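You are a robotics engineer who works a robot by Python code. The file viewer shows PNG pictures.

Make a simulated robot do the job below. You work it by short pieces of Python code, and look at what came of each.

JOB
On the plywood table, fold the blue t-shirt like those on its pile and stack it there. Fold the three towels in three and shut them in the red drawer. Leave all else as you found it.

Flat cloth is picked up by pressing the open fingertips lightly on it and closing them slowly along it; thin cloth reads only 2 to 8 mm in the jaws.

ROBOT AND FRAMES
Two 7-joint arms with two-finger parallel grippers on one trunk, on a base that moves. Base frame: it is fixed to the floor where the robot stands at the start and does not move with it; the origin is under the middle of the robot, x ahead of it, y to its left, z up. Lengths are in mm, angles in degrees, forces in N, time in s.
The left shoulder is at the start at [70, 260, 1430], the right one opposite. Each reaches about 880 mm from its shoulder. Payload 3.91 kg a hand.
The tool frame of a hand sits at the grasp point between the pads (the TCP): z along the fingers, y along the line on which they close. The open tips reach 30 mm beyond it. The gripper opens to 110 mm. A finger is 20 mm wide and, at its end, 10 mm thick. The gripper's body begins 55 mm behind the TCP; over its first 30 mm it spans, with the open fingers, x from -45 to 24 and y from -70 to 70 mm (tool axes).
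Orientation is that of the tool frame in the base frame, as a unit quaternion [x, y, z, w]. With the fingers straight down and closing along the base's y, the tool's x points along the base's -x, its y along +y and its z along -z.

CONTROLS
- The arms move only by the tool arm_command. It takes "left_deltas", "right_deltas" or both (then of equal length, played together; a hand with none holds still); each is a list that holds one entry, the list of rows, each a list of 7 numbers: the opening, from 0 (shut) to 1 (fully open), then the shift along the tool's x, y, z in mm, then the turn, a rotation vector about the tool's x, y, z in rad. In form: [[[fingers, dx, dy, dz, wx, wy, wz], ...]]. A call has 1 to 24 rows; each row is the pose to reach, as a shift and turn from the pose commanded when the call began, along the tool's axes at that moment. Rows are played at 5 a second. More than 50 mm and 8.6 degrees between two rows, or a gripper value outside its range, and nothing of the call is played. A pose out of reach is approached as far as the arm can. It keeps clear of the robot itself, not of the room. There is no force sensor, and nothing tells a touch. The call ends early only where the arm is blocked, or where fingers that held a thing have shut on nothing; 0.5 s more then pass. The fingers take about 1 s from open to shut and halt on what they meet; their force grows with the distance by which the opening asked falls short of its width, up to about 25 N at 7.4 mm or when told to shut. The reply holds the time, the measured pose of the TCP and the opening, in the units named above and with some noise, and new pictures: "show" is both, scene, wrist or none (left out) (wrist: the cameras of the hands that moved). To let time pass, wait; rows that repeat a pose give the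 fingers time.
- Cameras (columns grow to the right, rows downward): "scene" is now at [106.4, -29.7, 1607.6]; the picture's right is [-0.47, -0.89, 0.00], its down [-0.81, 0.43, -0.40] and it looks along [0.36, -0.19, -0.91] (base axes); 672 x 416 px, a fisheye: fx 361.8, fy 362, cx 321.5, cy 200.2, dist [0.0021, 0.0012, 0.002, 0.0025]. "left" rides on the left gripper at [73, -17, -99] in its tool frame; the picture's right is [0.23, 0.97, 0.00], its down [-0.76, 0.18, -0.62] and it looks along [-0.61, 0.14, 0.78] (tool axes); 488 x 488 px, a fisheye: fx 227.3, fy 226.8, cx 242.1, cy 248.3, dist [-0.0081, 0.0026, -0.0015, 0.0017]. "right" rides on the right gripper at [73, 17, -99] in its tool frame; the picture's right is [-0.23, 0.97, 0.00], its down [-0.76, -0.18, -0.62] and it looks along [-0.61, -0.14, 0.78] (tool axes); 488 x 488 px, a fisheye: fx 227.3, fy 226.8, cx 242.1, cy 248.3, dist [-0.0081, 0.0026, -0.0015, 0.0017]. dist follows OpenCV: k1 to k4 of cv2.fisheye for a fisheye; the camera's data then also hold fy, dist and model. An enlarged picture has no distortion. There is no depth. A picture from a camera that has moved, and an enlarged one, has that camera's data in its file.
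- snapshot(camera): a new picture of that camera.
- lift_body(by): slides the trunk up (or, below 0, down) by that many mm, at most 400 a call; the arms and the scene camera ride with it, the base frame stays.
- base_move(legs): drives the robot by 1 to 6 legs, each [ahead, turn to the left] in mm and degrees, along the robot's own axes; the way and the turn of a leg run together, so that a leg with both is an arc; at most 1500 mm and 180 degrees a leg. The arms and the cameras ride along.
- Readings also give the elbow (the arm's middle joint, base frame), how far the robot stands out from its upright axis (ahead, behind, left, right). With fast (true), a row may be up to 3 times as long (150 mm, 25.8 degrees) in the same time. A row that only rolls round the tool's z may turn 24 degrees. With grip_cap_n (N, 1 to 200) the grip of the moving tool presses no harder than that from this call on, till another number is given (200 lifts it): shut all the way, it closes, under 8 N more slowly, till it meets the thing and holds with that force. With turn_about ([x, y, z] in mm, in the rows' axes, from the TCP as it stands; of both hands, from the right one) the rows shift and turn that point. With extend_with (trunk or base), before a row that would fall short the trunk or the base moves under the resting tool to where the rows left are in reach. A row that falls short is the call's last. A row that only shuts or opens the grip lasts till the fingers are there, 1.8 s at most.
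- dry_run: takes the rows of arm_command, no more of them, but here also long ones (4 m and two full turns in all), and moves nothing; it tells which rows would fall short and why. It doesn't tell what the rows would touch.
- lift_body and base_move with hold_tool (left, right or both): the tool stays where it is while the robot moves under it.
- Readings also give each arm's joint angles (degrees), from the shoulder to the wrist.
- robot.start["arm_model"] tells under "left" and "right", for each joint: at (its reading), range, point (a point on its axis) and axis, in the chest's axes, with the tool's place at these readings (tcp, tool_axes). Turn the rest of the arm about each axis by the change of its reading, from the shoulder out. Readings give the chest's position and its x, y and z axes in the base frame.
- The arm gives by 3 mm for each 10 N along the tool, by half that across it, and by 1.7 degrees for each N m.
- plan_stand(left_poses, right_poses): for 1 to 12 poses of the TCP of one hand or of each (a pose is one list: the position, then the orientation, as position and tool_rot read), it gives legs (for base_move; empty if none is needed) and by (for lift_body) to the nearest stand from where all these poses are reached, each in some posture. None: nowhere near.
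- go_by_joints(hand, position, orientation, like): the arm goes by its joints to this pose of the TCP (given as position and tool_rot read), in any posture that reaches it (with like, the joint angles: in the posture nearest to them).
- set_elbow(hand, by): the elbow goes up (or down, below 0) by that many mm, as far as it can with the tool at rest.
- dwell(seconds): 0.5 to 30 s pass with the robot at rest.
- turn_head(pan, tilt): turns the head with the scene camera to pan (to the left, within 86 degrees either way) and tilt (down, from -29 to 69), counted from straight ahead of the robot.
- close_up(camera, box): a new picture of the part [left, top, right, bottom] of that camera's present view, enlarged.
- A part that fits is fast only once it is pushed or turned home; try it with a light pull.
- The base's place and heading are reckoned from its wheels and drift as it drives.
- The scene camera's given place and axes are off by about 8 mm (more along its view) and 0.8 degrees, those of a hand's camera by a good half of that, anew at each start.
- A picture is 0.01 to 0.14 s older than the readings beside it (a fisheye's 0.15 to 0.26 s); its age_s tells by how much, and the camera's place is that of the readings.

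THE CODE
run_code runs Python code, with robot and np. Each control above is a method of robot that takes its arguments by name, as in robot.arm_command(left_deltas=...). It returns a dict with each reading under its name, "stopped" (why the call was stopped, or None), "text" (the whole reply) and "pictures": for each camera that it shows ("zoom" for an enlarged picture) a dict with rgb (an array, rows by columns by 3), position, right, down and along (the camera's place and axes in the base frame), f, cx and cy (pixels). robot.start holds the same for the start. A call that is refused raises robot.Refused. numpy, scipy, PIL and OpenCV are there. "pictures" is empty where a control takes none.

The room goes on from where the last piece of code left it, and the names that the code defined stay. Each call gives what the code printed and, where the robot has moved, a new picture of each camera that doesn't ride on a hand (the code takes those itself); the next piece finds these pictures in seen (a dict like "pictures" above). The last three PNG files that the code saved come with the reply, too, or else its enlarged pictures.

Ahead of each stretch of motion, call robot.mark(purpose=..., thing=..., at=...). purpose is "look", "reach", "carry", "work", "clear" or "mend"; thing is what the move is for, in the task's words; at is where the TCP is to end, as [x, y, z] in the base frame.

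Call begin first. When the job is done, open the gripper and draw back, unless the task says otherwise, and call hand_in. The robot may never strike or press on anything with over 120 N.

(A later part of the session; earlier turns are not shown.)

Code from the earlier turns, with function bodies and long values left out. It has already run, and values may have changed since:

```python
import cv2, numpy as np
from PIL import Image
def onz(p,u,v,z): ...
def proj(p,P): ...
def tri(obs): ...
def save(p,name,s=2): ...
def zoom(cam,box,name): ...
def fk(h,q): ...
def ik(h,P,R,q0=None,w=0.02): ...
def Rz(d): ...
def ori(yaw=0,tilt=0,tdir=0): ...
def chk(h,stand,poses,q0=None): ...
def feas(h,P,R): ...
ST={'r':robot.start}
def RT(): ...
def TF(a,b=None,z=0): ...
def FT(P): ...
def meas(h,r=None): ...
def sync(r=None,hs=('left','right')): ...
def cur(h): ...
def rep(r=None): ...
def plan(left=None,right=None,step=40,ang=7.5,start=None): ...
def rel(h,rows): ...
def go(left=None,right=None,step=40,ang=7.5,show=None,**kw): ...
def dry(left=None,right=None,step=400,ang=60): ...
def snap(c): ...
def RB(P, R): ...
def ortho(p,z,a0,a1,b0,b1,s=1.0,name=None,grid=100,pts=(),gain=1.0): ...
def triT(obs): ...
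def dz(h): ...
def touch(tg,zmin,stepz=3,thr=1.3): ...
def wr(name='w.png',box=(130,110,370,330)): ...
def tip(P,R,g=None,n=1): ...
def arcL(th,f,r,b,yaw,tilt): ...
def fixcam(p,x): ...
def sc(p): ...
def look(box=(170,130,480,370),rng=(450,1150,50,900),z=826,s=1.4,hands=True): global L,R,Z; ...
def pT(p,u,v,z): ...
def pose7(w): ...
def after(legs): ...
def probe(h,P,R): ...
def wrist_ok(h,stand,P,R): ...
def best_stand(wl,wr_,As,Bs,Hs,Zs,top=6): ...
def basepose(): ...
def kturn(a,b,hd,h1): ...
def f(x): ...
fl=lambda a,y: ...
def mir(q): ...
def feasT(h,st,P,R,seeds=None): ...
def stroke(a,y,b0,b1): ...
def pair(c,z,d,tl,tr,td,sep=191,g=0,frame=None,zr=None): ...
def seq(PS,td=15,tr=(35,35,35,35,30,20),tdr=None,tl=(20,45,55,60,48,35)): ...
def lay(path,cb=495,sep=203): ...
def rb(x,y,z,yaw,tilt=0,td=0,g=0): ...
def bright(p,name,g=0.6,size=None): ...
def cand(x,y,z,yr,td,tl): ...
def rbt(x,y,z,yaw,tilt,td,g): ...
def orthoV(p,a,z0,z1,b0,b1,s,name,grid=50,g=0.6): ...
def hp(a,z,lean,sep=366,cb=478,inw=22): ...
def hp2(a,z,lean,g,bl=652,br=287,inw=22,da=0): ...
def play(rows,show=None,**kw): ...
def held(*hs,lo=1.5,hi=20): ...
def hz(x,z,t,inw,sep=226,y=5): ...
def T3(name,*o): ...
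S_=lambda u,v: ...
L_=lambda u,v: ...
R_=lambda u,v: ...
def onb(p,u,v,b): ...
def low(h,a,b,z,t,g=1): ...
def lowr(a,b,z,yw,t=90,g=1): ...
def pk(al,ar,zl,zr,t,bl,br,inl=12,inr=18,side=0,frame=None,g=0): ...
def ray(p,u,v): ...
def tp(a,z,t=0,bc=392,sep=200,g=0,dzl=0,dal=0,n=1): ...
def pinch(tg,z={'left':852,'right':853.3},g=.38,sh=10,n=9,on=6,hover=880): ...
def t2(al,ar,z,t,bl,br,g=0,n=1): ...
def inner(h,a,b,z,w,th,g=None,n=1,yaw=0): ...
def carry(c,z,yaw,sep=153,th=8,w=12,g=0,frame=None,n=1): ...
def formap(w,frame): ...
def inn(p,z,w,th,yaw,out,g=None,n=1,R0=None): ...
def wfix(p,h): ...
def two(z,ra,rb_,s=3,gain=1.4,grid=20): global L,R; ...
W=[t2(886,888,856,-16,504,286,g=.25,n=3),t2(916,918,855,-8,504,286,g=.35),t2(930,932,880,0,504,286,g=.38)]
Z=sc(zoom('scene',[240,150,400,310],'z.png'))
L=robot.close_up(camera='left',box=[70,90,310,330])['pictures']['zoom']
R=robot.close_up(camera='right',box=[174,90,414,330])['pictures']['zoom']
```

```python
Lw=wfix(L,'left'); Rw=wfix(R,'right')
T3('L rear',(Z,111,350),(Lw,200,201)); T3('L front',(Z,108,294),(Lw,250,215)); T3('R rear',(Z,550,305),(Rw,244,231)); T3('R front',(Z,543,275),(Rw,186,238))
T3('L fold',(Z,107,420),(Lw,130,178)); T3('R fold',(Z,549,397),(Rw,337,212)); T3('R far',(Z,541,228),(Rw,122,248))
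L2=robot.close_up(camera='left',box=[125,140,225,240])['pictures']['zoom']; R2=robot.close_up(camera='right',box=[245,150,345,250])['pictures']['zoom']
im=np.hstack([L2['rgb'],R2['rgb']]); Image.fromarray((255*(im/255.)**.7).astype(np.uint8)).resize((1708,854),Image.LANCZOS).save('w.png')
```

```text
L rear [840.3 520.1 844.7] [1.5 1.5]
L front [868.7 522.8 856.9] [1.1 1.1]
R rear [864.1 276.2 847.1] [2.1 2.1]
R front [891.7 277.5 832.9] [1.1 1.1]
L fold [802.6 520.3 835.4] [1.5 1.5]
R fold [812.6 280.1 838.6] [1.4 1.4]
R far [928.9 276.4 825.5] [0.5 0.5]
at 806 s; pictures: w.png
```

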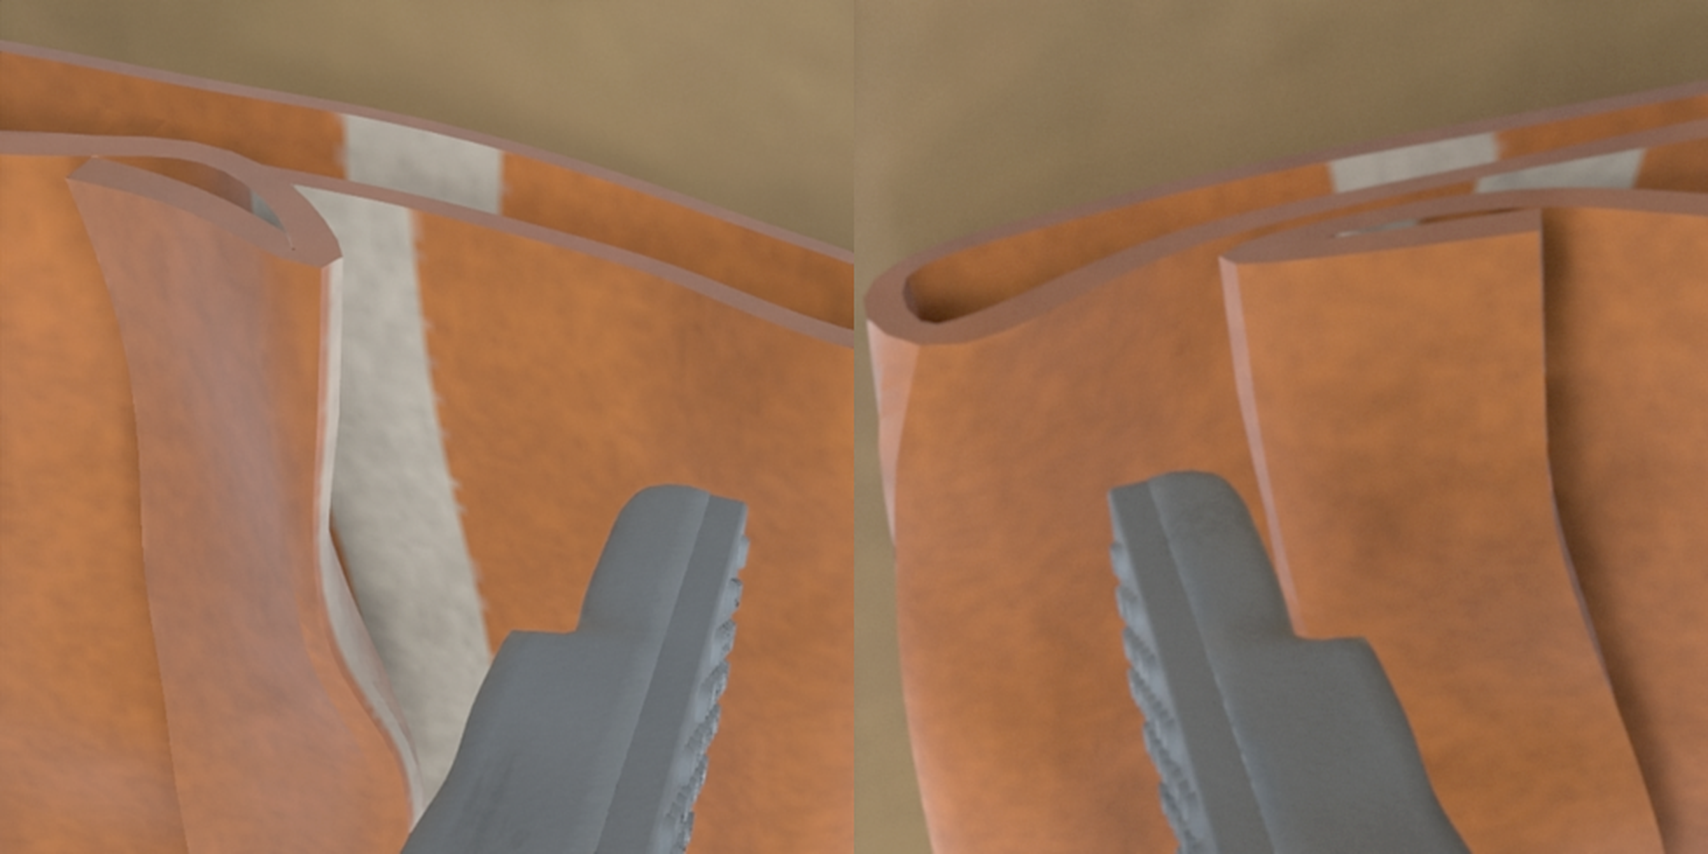

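```python
W=[t2(850,865,875,0,498,298),t2(823,846,858,0,498,298),t2(824,847,839.5,0,498,298,n=2)]
W2=[t2(885,897,839,0,498,298),t2(922,932,842,0,498,298),t2(935,940,880,0,500,295)]
robot.mark(purpose='mend',thing='orange towel',at=TF(932,298,872).tolist())
go([w[0] for w in W],[w[1] for w in W],step=35)
go([w[0] for w in W2],[w[1] for w in W2],step=13)
Z=sc(zoom('scene',[240,150,400,310],'z.png'))
two(832,(760,1000,400,560),(760,1000,230,390),s=3,gain=1.1,grid=20)
L=robot.close_up(camera='left',box=[90,110,290,310])['pictures']['zoom']; R=robot.close_up(camera='right',box=[194,110,394,310])['pictures']['zoom']
Image.fromarray(np.hstack([L['rgb'],R['rgb']])).save('w.png')
```

```text
left T [824.6 498.8 868.7] dev [ 0.6  0.8 -0.8] angdev 0.3 w 0.0 q [76, 11, -122, 87, -56, -12, 77]
right T [846.9 299.3 869.3] dev [-0.1  1.3 -0.2] angdev 0.3 w 0.0 q [75, 6, -119, 79, -58, -9, 74]
t 807.5 base T [364.2 383. ] hd -0.1 chest z 1375.1 stopped None
left T [935.4 500.7 909.2] dev [ 0.4  0.7 -0.8] angdev 0.3 w 0.0 q [81, 5, -122, 64, -57, 5, 63]
right T [940.3 296.1 910.1] dev [0.3 1.1 0.1] angdev 0.3 w 0.0 q [80, 0, -120, 58, -59, 6, 62]
t 810.3 base T [364.2 383. ] hd -0.1 chest z 1375.8 stopped None
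at 810 s; pictures: scene, z.png, o.png, w.png
```

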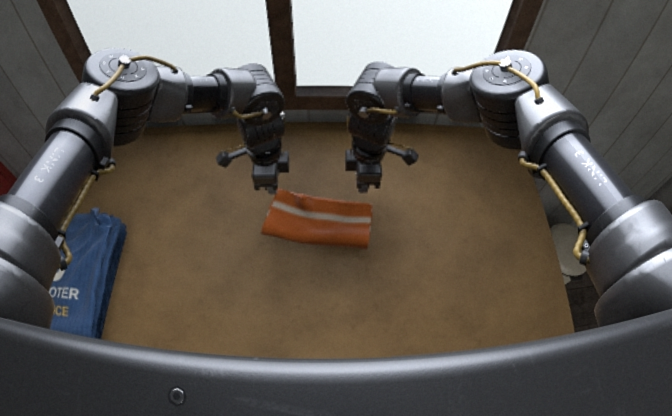

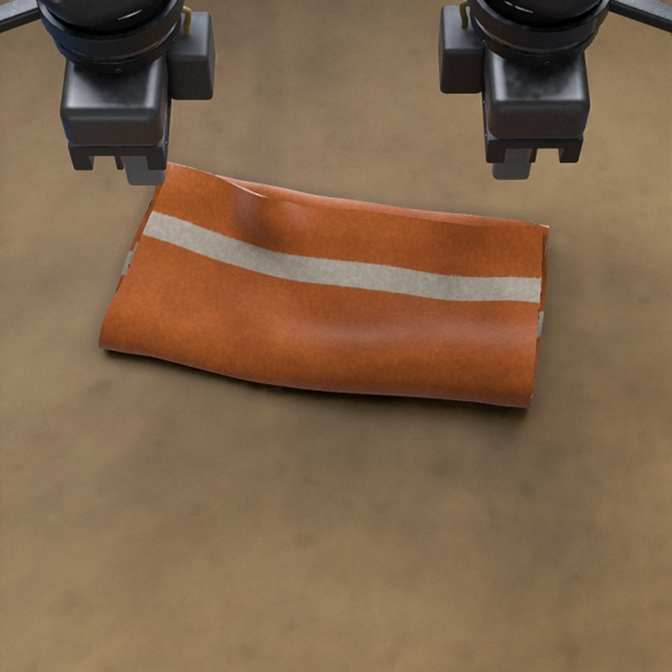

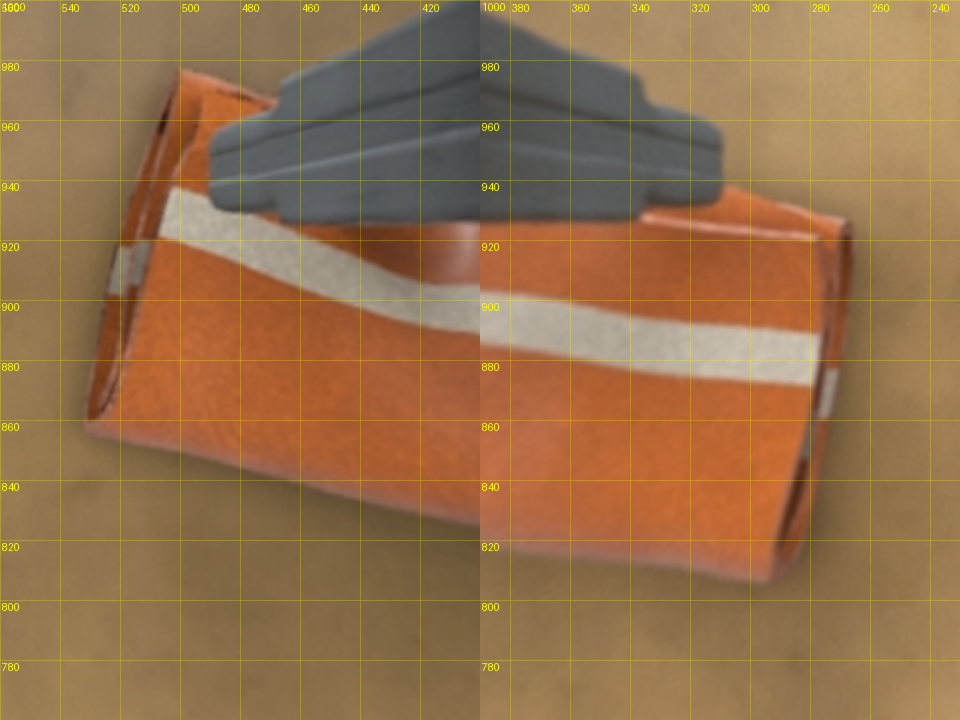

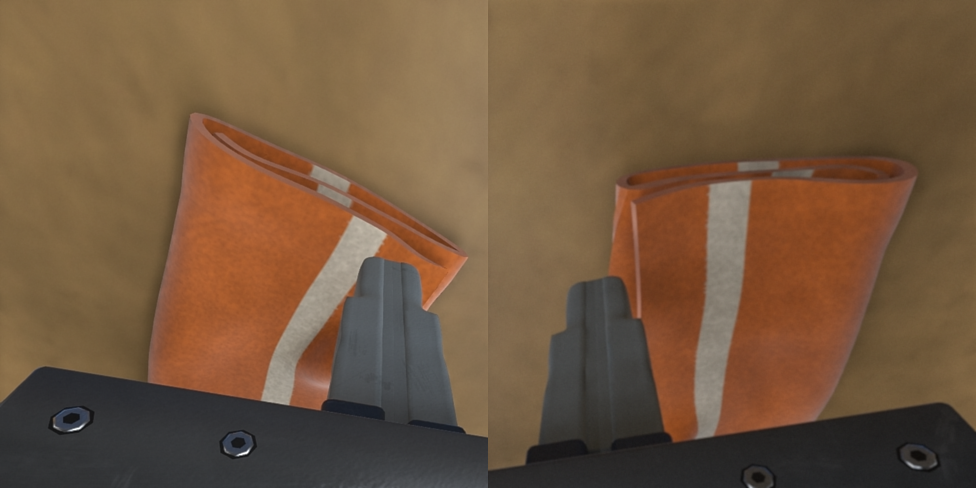

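```python
pl=(904.6,471.4); pr=(876,322); yl,yr=-14,-11
robot.mark(purpose='reach',thing='orange towel',at=TF(870,293,857).tolist())
go([((925,500,920),ori(-140,3,-90),.4),inner('left',*pl,868,54,6,yaw=yl)],[((905,295,920),ori(130,3,90),.4),inner('right',*pr,868,54,6,yaw=yr)],step=30,ang=8.4)
two(830,(790,1000,400,570),(790,1000,230,400),s=3,gain=1.1,grid=20)
```

```text
left T [912.1 501.2 893.9] dev [ 0.2  0.7 -0.6] angdev 0.2 w 52.8 q [82, 9, -126, 72, -47, 6, -37]
right T [870.7 293.3 894.2] dev [ 0.4  0.8 -0.3] angdev 0.1 w 52.6 q [82, 9, -125, 83, -47, -4, -4]
t 813.6 base T [364.2 383. ] hd -0.1 chest z 1375.0 stopped None
at 814 s; pictures: scene, o.png
```

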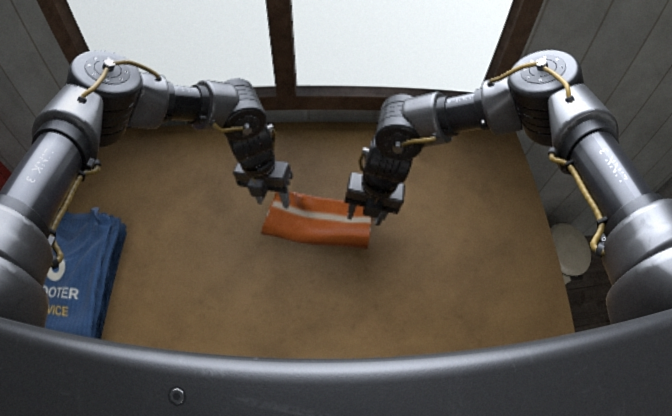

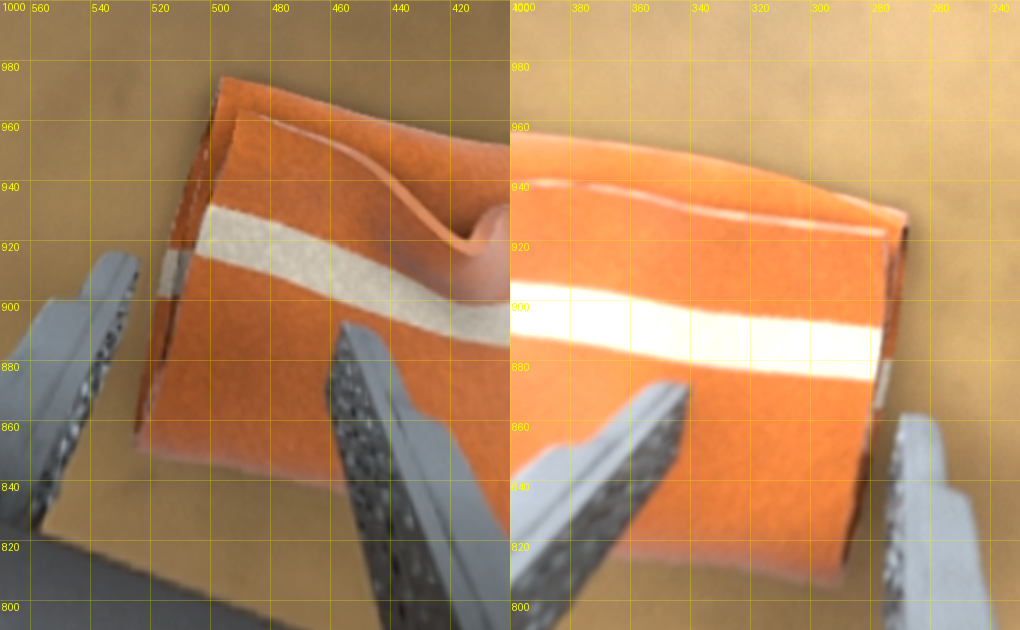

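```python
pl=(902,467.5); pr=(877,323)
go([inner('left',*pl,838,54,6,yaw=yl),inner('left',*pl,828,54,5.5,n=2,yaw=yl)],[inner('right',*pr,839,54,6,yaw=yr),inner('right',*pr,829,54,5.5,n=2,yaw=yr)],step=25)
go([inner('left',*pl,828,13,13,n=8,yaw=yl),inner('left',*pl,828,13,13,g=0,yaw=yl)],[inner('right',*pr,829,13,13,n=8,yaw=yr),inner('right',*pr,829,13,13,g=0,yaw=yr)])
wr('z.png',box=(110,90,390,370))
if held('left','right',lo=4,hi=30):
    fr=(362,385,-80)
    w1=carry((322,20),965,-90,sep=149,frame=fr)
    robot.mark(purpose='carry',thing='orange towel',at=TF(240,115,735).tolist())
    go([inner('left',pl[0]-8,pl[1]-6,880,12,10,g=0,yaw=yl),w1[0]],[inner('right',pr[0]-8,pr[1]-7,880,12,10,g=0,yaw=yr),w1[1]],step=18)
wr(box=(110,90,390,370))
Z=sc(zoom('scene',[280,170,460,350],'o.png'))
```

```text
left T [910.  497.  856.1] dev [0.8 0.6 1.3] angdev 0.1 w 52.8 q [77, 6, -127, 65, -45, 7, -39]
right T [872.  294.7 857.5] dev [0.7 0.9 1.7] angdev 0.1 w 52.6 q [76, 7, -123, 75, -47, -4, -9]
t 814.6 base T [364.2 383. ] hd -0.1 chest z 1376.1 stopped None
left T [906.1 481.4 857.4] dev [0.9 1.3 2.8] angdev 0.4 w 13.4 q [76, 9, -125, 66, -41, 10, -42]
right T [875.5 310.9 859.4] dev [1.  0.7 3.8] angdev 0.6 w 11.8 q [74, 11, -121, 77, -41, -6, -12]
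t 817.6 base T [364.2 383. ] hd -0.1 chest z 1375.9 stopped None
left T [732.3 363.3 992.6] dev [ 0.9  0.5 -0.6] angdev 0.4 w 10.8 q [87, -1, -113, 109, -61, -11, 7]
right T [702.3 198.  993. ] dev [ 0.7  1.7 -0.2] angdev 0.1 w 9.8 q [89, 29, -123, 134, -57, -26, 17]
t 821.4 base T [364.2 383. ] hd -0.1 chest z 1374.7 stopped None
at 822 s; pictures: scene, z.png, w.png, o.png
```

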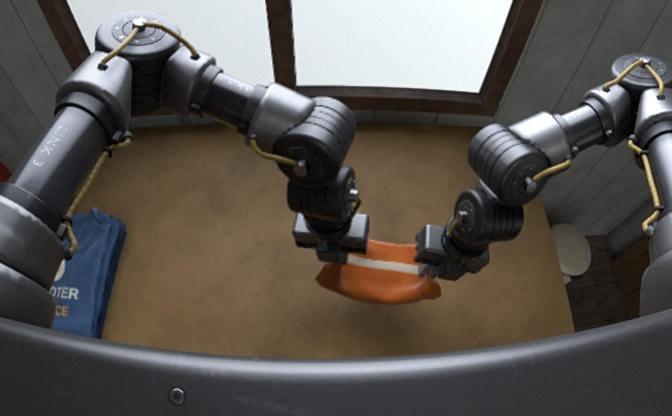

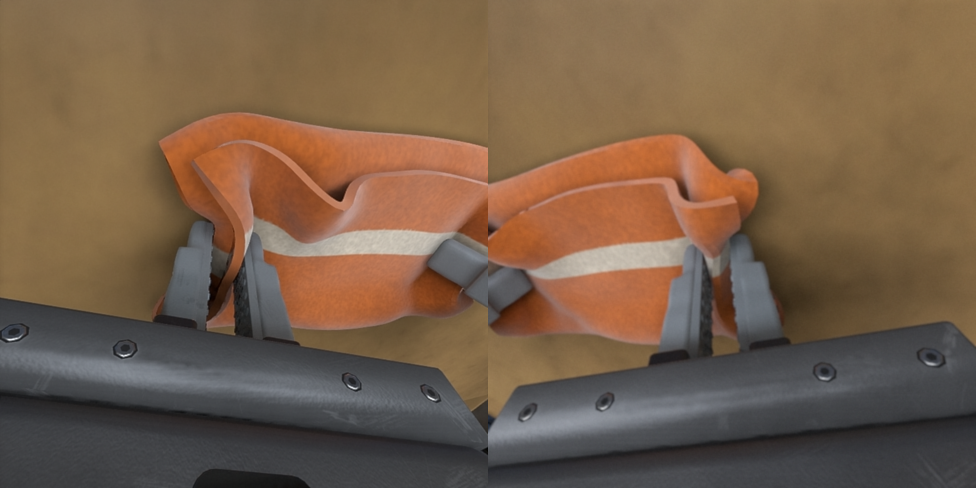

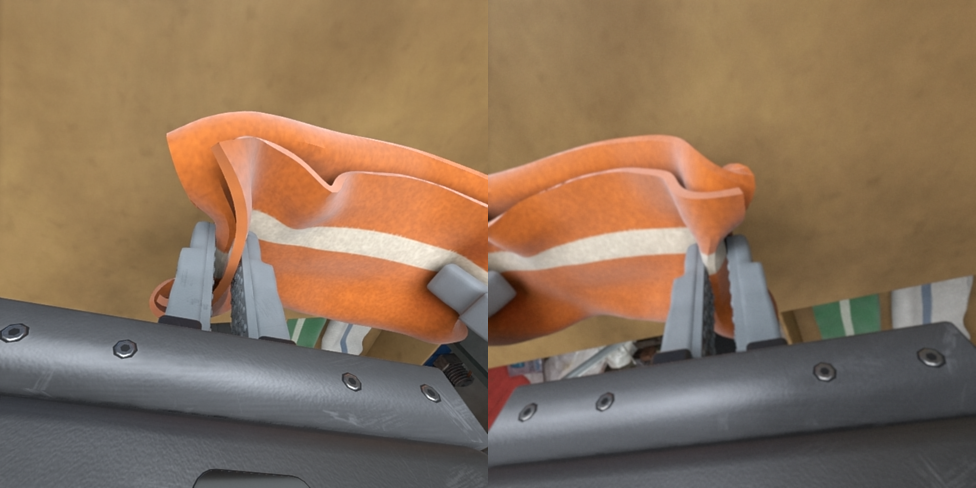

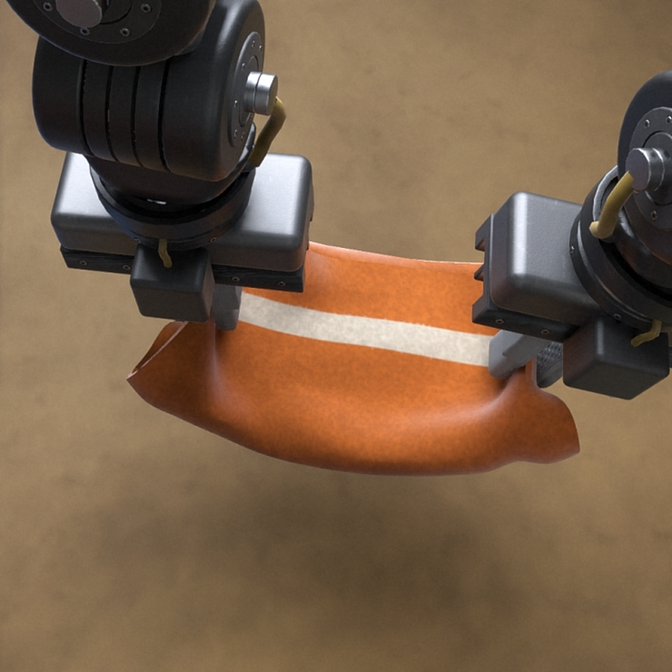

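```python
r=robot.base_move(legs=[[0,-81]]); sync(r); rep()
if held('left','right',lo=4):
    W=[carry((323,85),920,-90,sep=151),carry((323,110),830,-90,sep=152)]
    go([w[0] for w in W],[w[1] for w in W],step=22)
two(672,(100,560,-170,260),(100,560,-170,260),s=1.6,gain=1.5,grid=50)
Z=sc(zoom('scene',[240,170,480,410],'/tmp/z1.bmp')); ortho(Z,672,100,560,-170,260,1.6,'z.png',grid=50,gain=1.5)
```

```text
left T [424.1  16.8 992.5] dev [0. 0. 0.] angdev 0.0 w 9.8 q [87, -1, -113, 109, -61, -11, 7]
right T [256.1   9.7 992.7] dev [0. 0. 0.] angdev 0.0 w 9.1 q [89, 29, -123, 134, -57, -26, 17]
t 825.4 base T [360.2 385.2] hd -77.3 chest z 1374.7 stopped None
left T [409.3 110.8 858. ] dev [ 0.2  0.8 -0.2] angdev 0.1 w 9.8 q [68, -5, -125, 105, -54, -30, 3]
right T [237.  110.2 858.1] dev [ 0.2  0.2 -0.1] angdev 0.2 w 9.1 q [60, 30, -124, 126, -50, -50, 6]
t 828.1 base T [360.2 385.2] hd -77.3 chest z 1373.8 stopped None
at 828 s; pictures: scene, o.png, z.png
```

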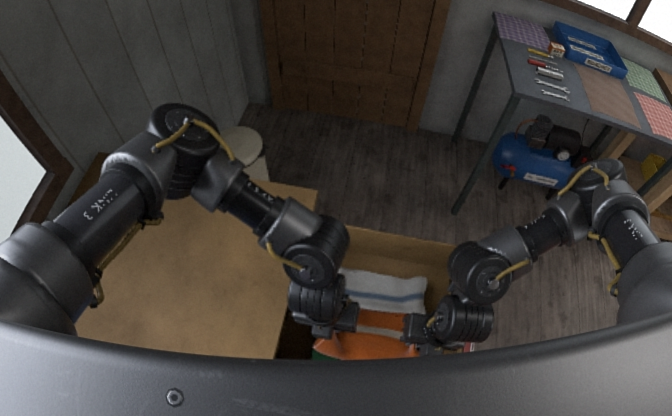

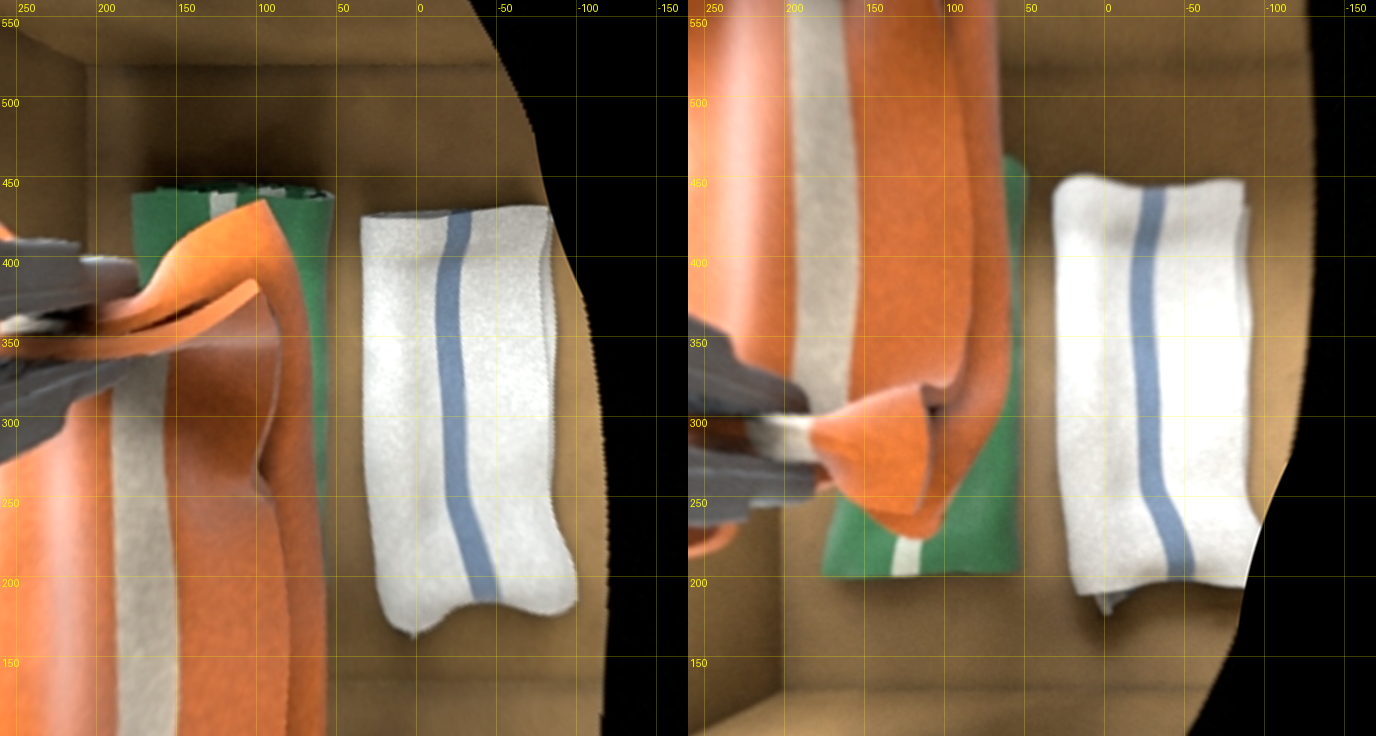

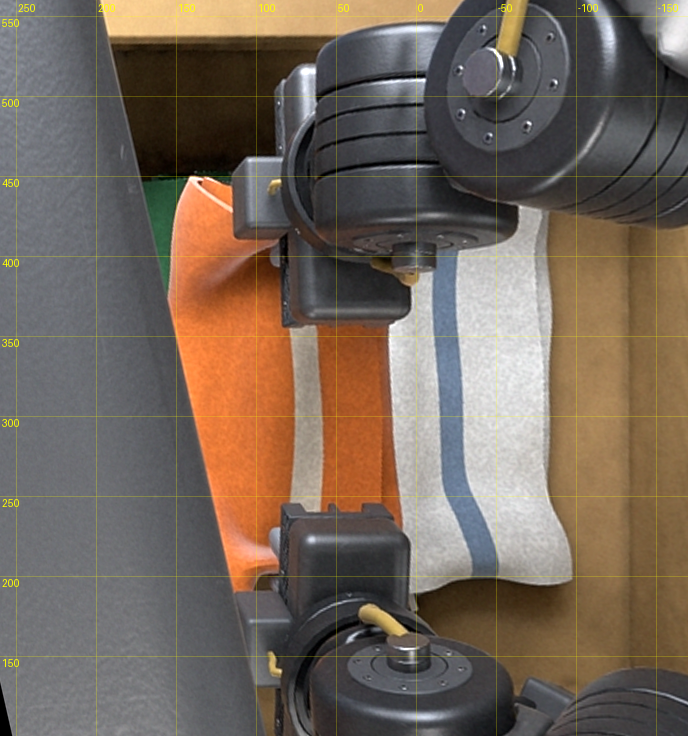

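```python
W=[carry((321,113),705,-90,sep=153)]
robot.mark(purpose='carry',thing='orange towel',at=TF(W[0][1][0]).tolist())
go([w[0] for w in W],[w[1] for w in W],step=22)
wr('z.png',box=(90,70,410,390))
if ST['ok']:
    W=[carry((321,113),708,-90,sep=164,w=44,g=None,th=4,n=4),carry((321,111),765,-90,sep=160,w=44,g=None,th=3),carry((323,90),885,-90,sep=157,w=44,g=None,th=3)]
    robot.mark(purpose='clear',thing='orange towel',at=TF(W[-1][1][0]).tolist())
    go([w[0] for w in W],[w[1] for w in W],step=30)
wr(box=(130,90,370,330))
two(688,(130,500,-120,230),(130,500,-120,230),s=2,gain=1.5,grid=50)
```

```text
left T [407.  113.2 733.4] dev [-0.6  0.2  0.2] angdev 0.1 w 9.8 q [52, -4, -126, 80, -42, -30, -22]
right T [234.3 113.5 733.1] dev [-0.   0.5 -0.1] angdev 0.2 w 9.1 q [46, 30, -124, 102, -25, -44, -25]
t 829.9 base T [360.2 385.2] hd -77.3 chest z 1374.1 stopped None
left T [424.7  90.5 913.8] dev [-0.3  0.5  0.3] angdev 0.3 w 43.4 q [72, -5, -115, 109, -70, -25, 11]
right T [220.8  90.  913.5] dev [-0.1  0.  -0. ] angdev 0.1 w 44.2 q [68, 27, -120, 135, -70, -43, 27]
t 832.5 base T [360.2 385.2] hd -77.3 chest z 1374.1 stopped None
at 833 s; pictures: scene, z.png, w.png, o.png
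```

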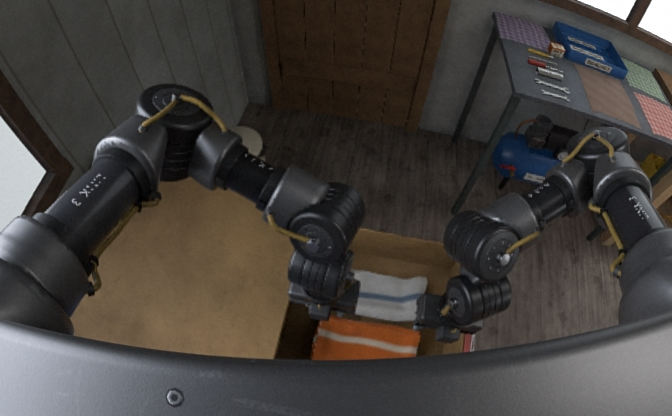

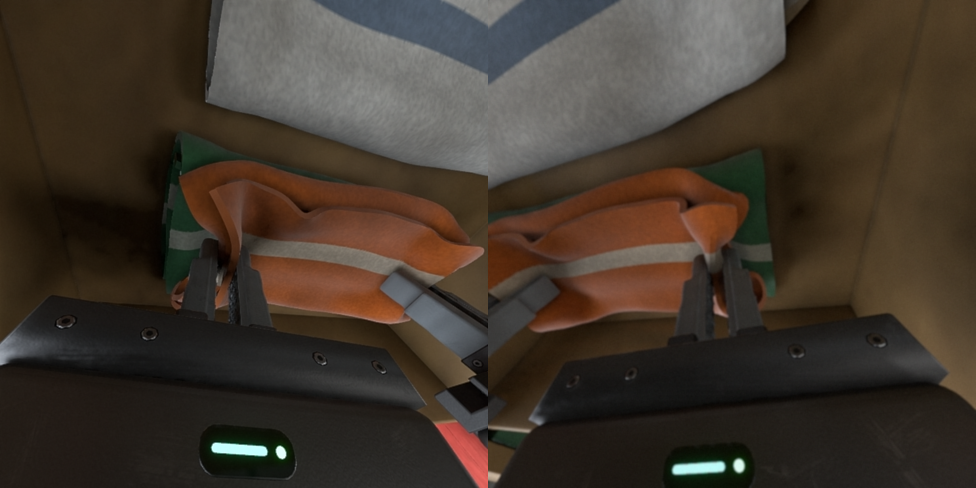

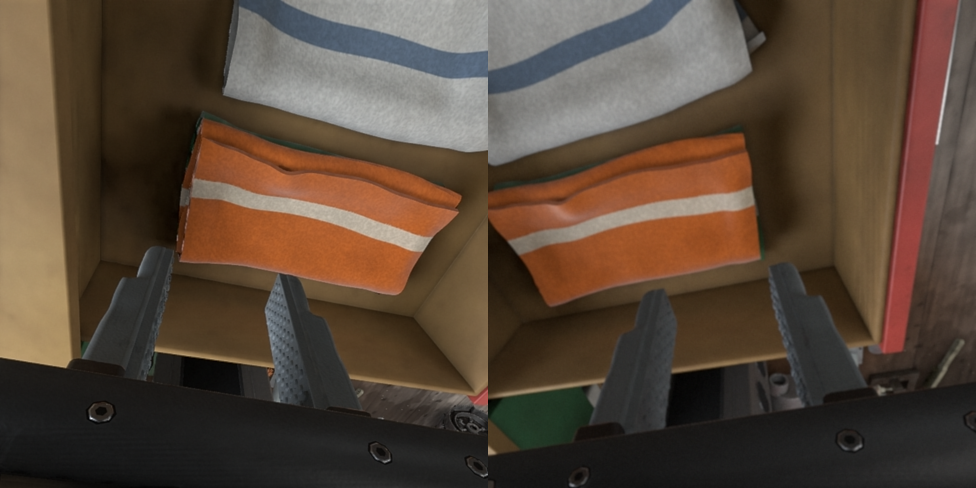

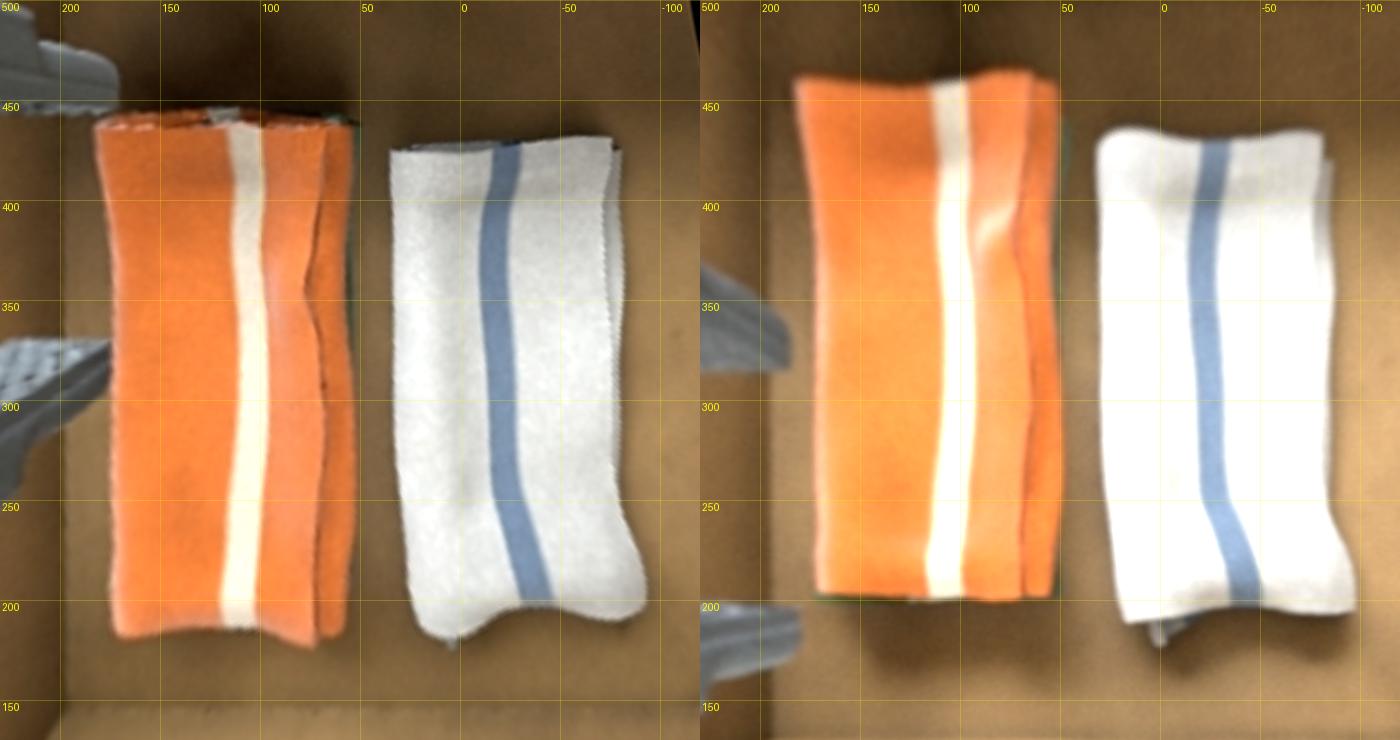

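```python
RH=ori(-90,62,0)
pre=np.array([64,30,712.])-85*RH[:,2]
wl=[((520,90,960),None,.4),((640,60,1000),ori(-190),.4)]
wr1=[((150,55,905),ori(75,8,0),.36)]
print(cur('right')[1].round(2))
robot.mark(purpose='reach',thing='red drawer',at=TF(pre).tolist())
for yaw in (-90,90):
    Rh=ori(yaw,62,0)
    dry(right=[((110,45,905),ori(90 if yaw==90 else 30,25,0),.36),((0,30,850),ori(90 if yaw==90 else -50,48,0),.36),(pre,Rh,.36),((51,30,716),Rh,.33),((476,35,716),Rh,0)],step=120,ang=20)
```

```text
[[-0.  -1.   0.1]
 [-1.   0.   0. ]
 [-0.  -0.1 -1. ]]
every row is in reach
every row is in reach
at 833 s; pictures: scene
```

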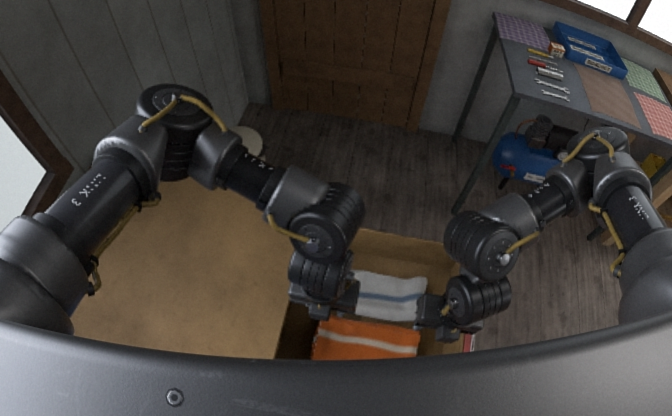

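```python
RH=ori(90,62,0); pre=np.array([64,30,712.])-85*RH[:,2]
go([((600,70,990),ori(-170),.4)],[((85,42,885),ori(90,30,0),.36)],step=30)
R2=robot.close_up(camera='right',box=[230,90,400,260])['pictures']['zoom']; bright(R2,'w.png',.6,976)
R0=wfix(snap('right'),'right'); bright(R0,'z.png',.6,976)
```

```text
left T [599.7  70.3 990.5] dev [-0.3  0.3  0.5] angdev 0.4 w 43.4 q [87, 21, -116, 128, -69, -19, 102]
right T [ 84.8  42.4 885.2] dev [-0.2  0.4  0.2] angdev 0.2 w 41.0 q [48, 75, -108, 118, -18, -9, -56]
t 835.8 base T [360.2 385.2] hd -77.3 chest z 1375.2 stopped None
at 836 s; pictures: scene, w.png, z.png
```

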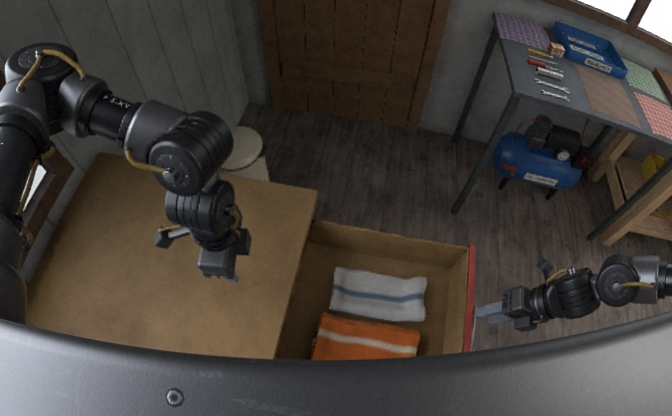

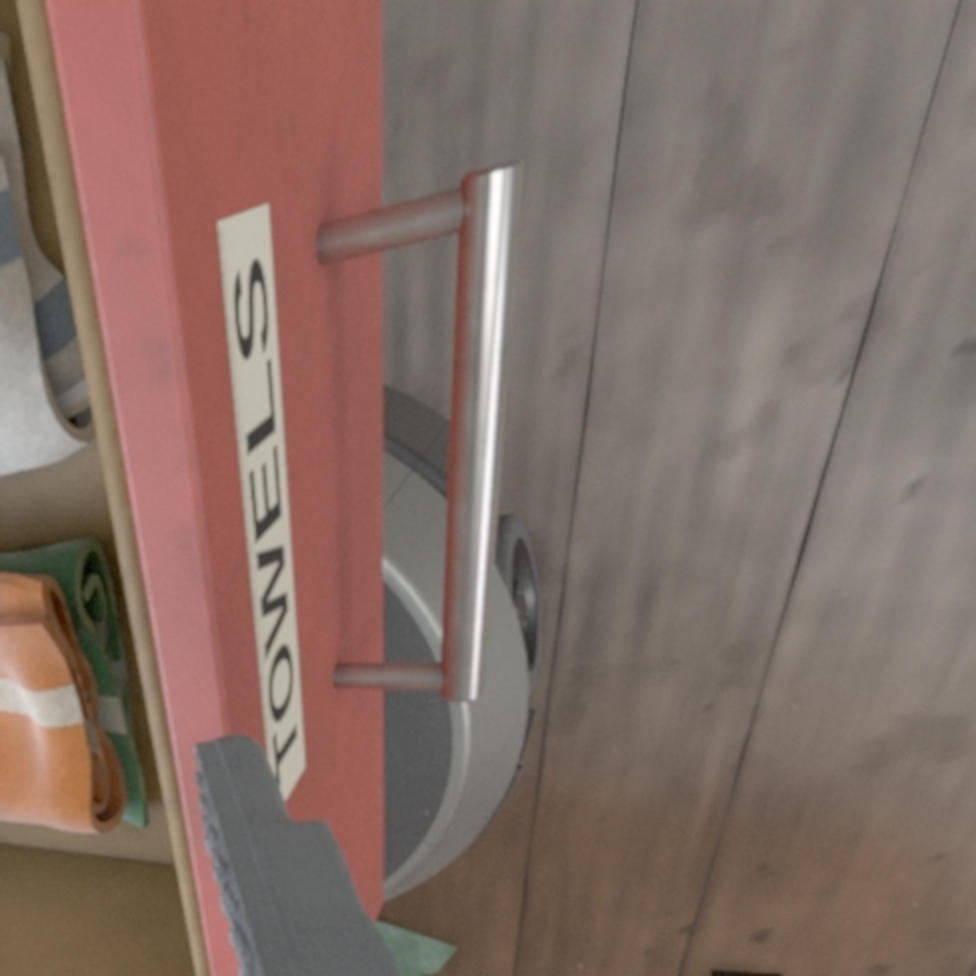

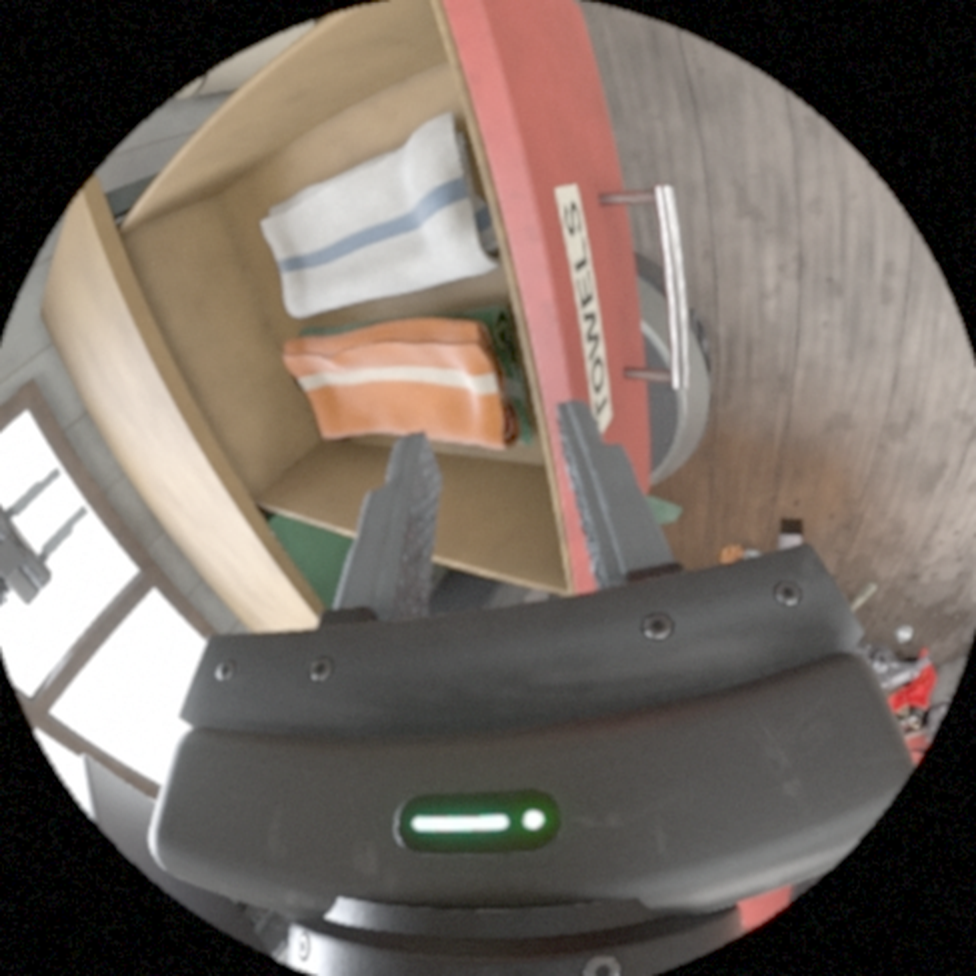

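```python
R2=robot.close_up(camera='right',box=[185,50,275,140])['pictures']['zoom']; bright(R2,'w.png',.6,976)
R3=robot.close_up(camera='right',box=[195,145,285,235])['pictures']['zoom']; bright(R3,'o.png',.6,976)
Z=sc(zoom('scene',[300,240,440,380],'/tmp/z1.bmp')); bright(Z,'z.png',.7,1008)
```

```text
at 836 s; pictures: w.png, o.png, z.png
```

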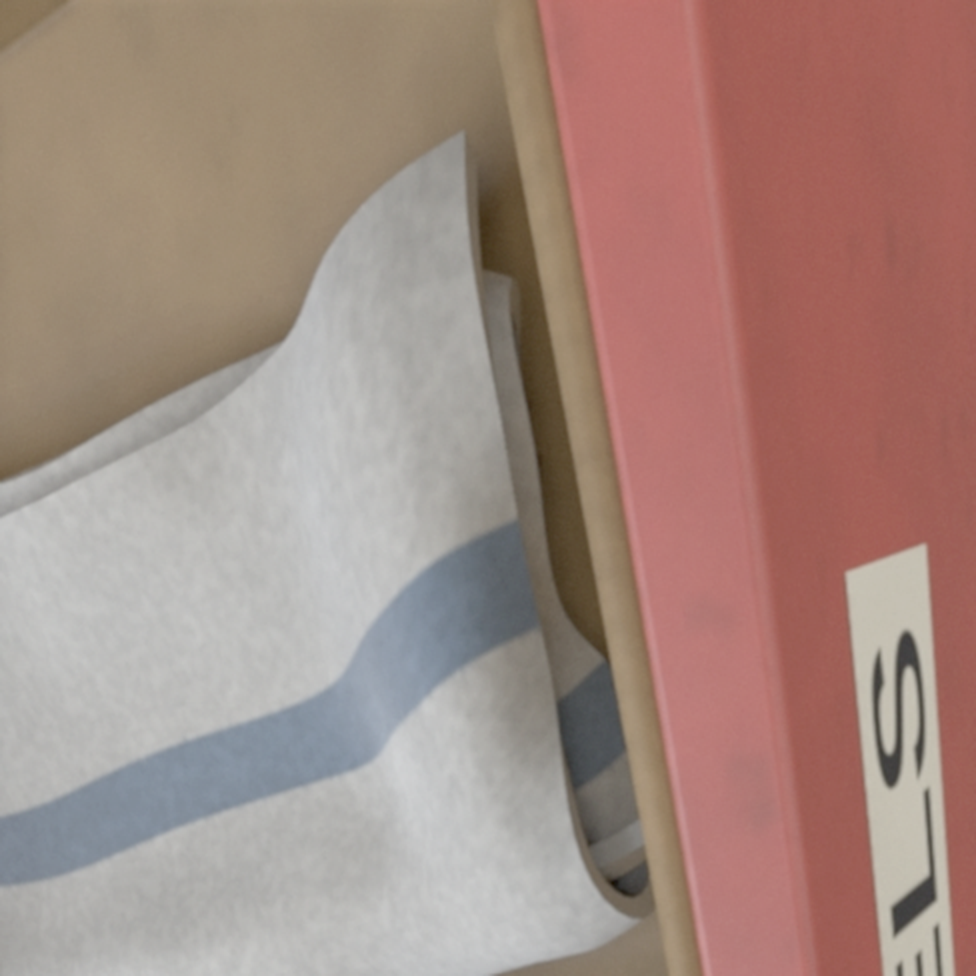

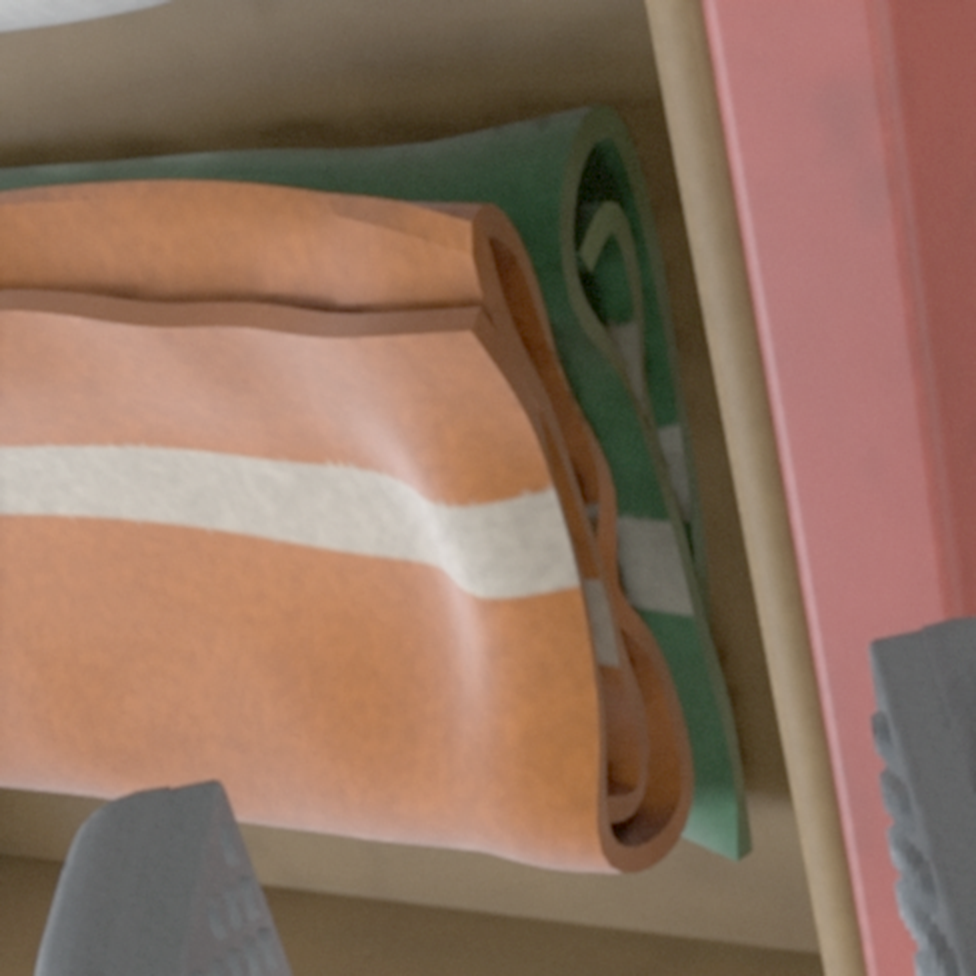

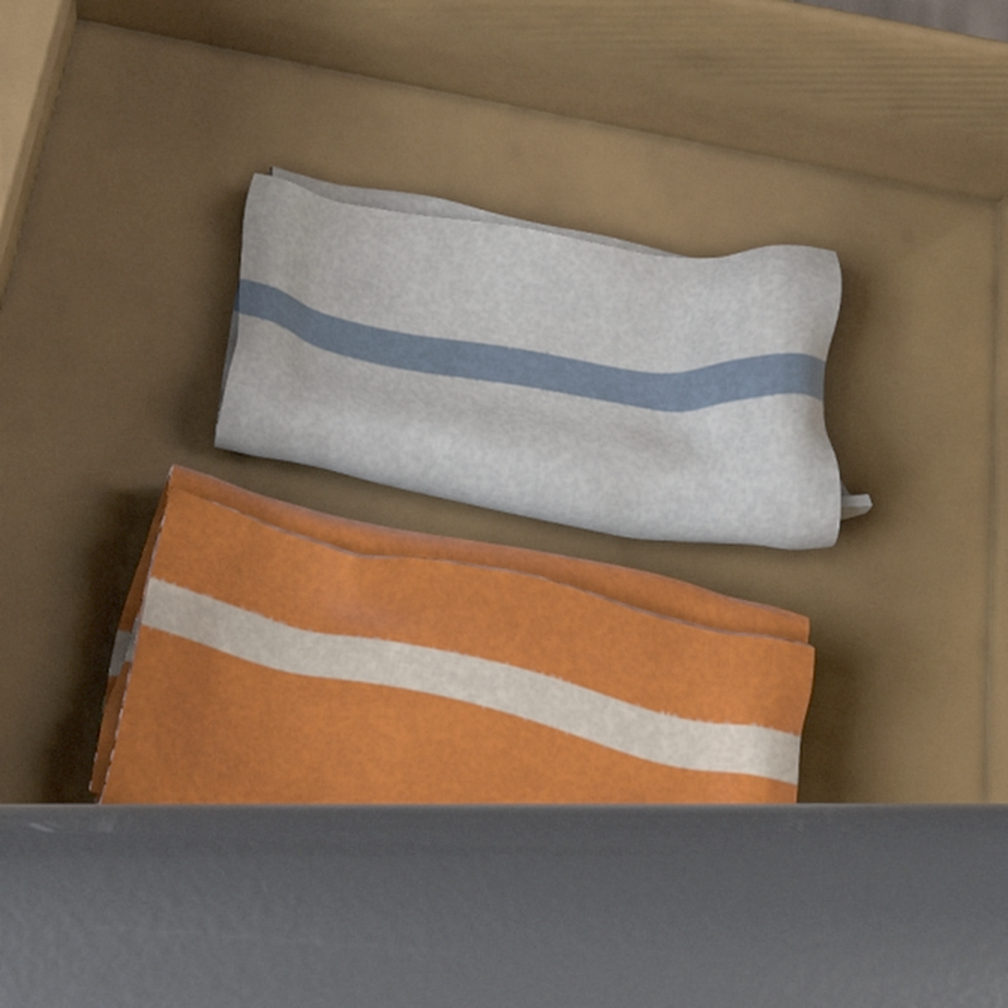

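```python
print(pT(R0,665/2,187/2,712),pT(R0,680/2,387/2,712))
go(right=[((10,34,830),ori(90,48,0),.36),(pre,RH,.36)],step=30)
R1=wfix(snap('right'),'right'); bright(R1,'w.png',.6,976)
```

```text
[ 62.1 -27.2 712. ] [ 62.4  91.6 712. ]
left T [599.6  70.7 990.3] dev [-0.4  0.7  0.3] angdev 0.3 w 43.4 q [87, 21, -116, 128, -69, -19, 102]
right T [-11.7  30.1 751.4] dev [-0.7  0.1 -0.5] angdev 0.3 w 41.0 q [16, 52, -94, 46, 18, 65, -55]
t 838.2 base T [360.2 385.3] hd -77.3 chest z 1375.2 stopped None
at 838 s; pictures: scene, w.png
```

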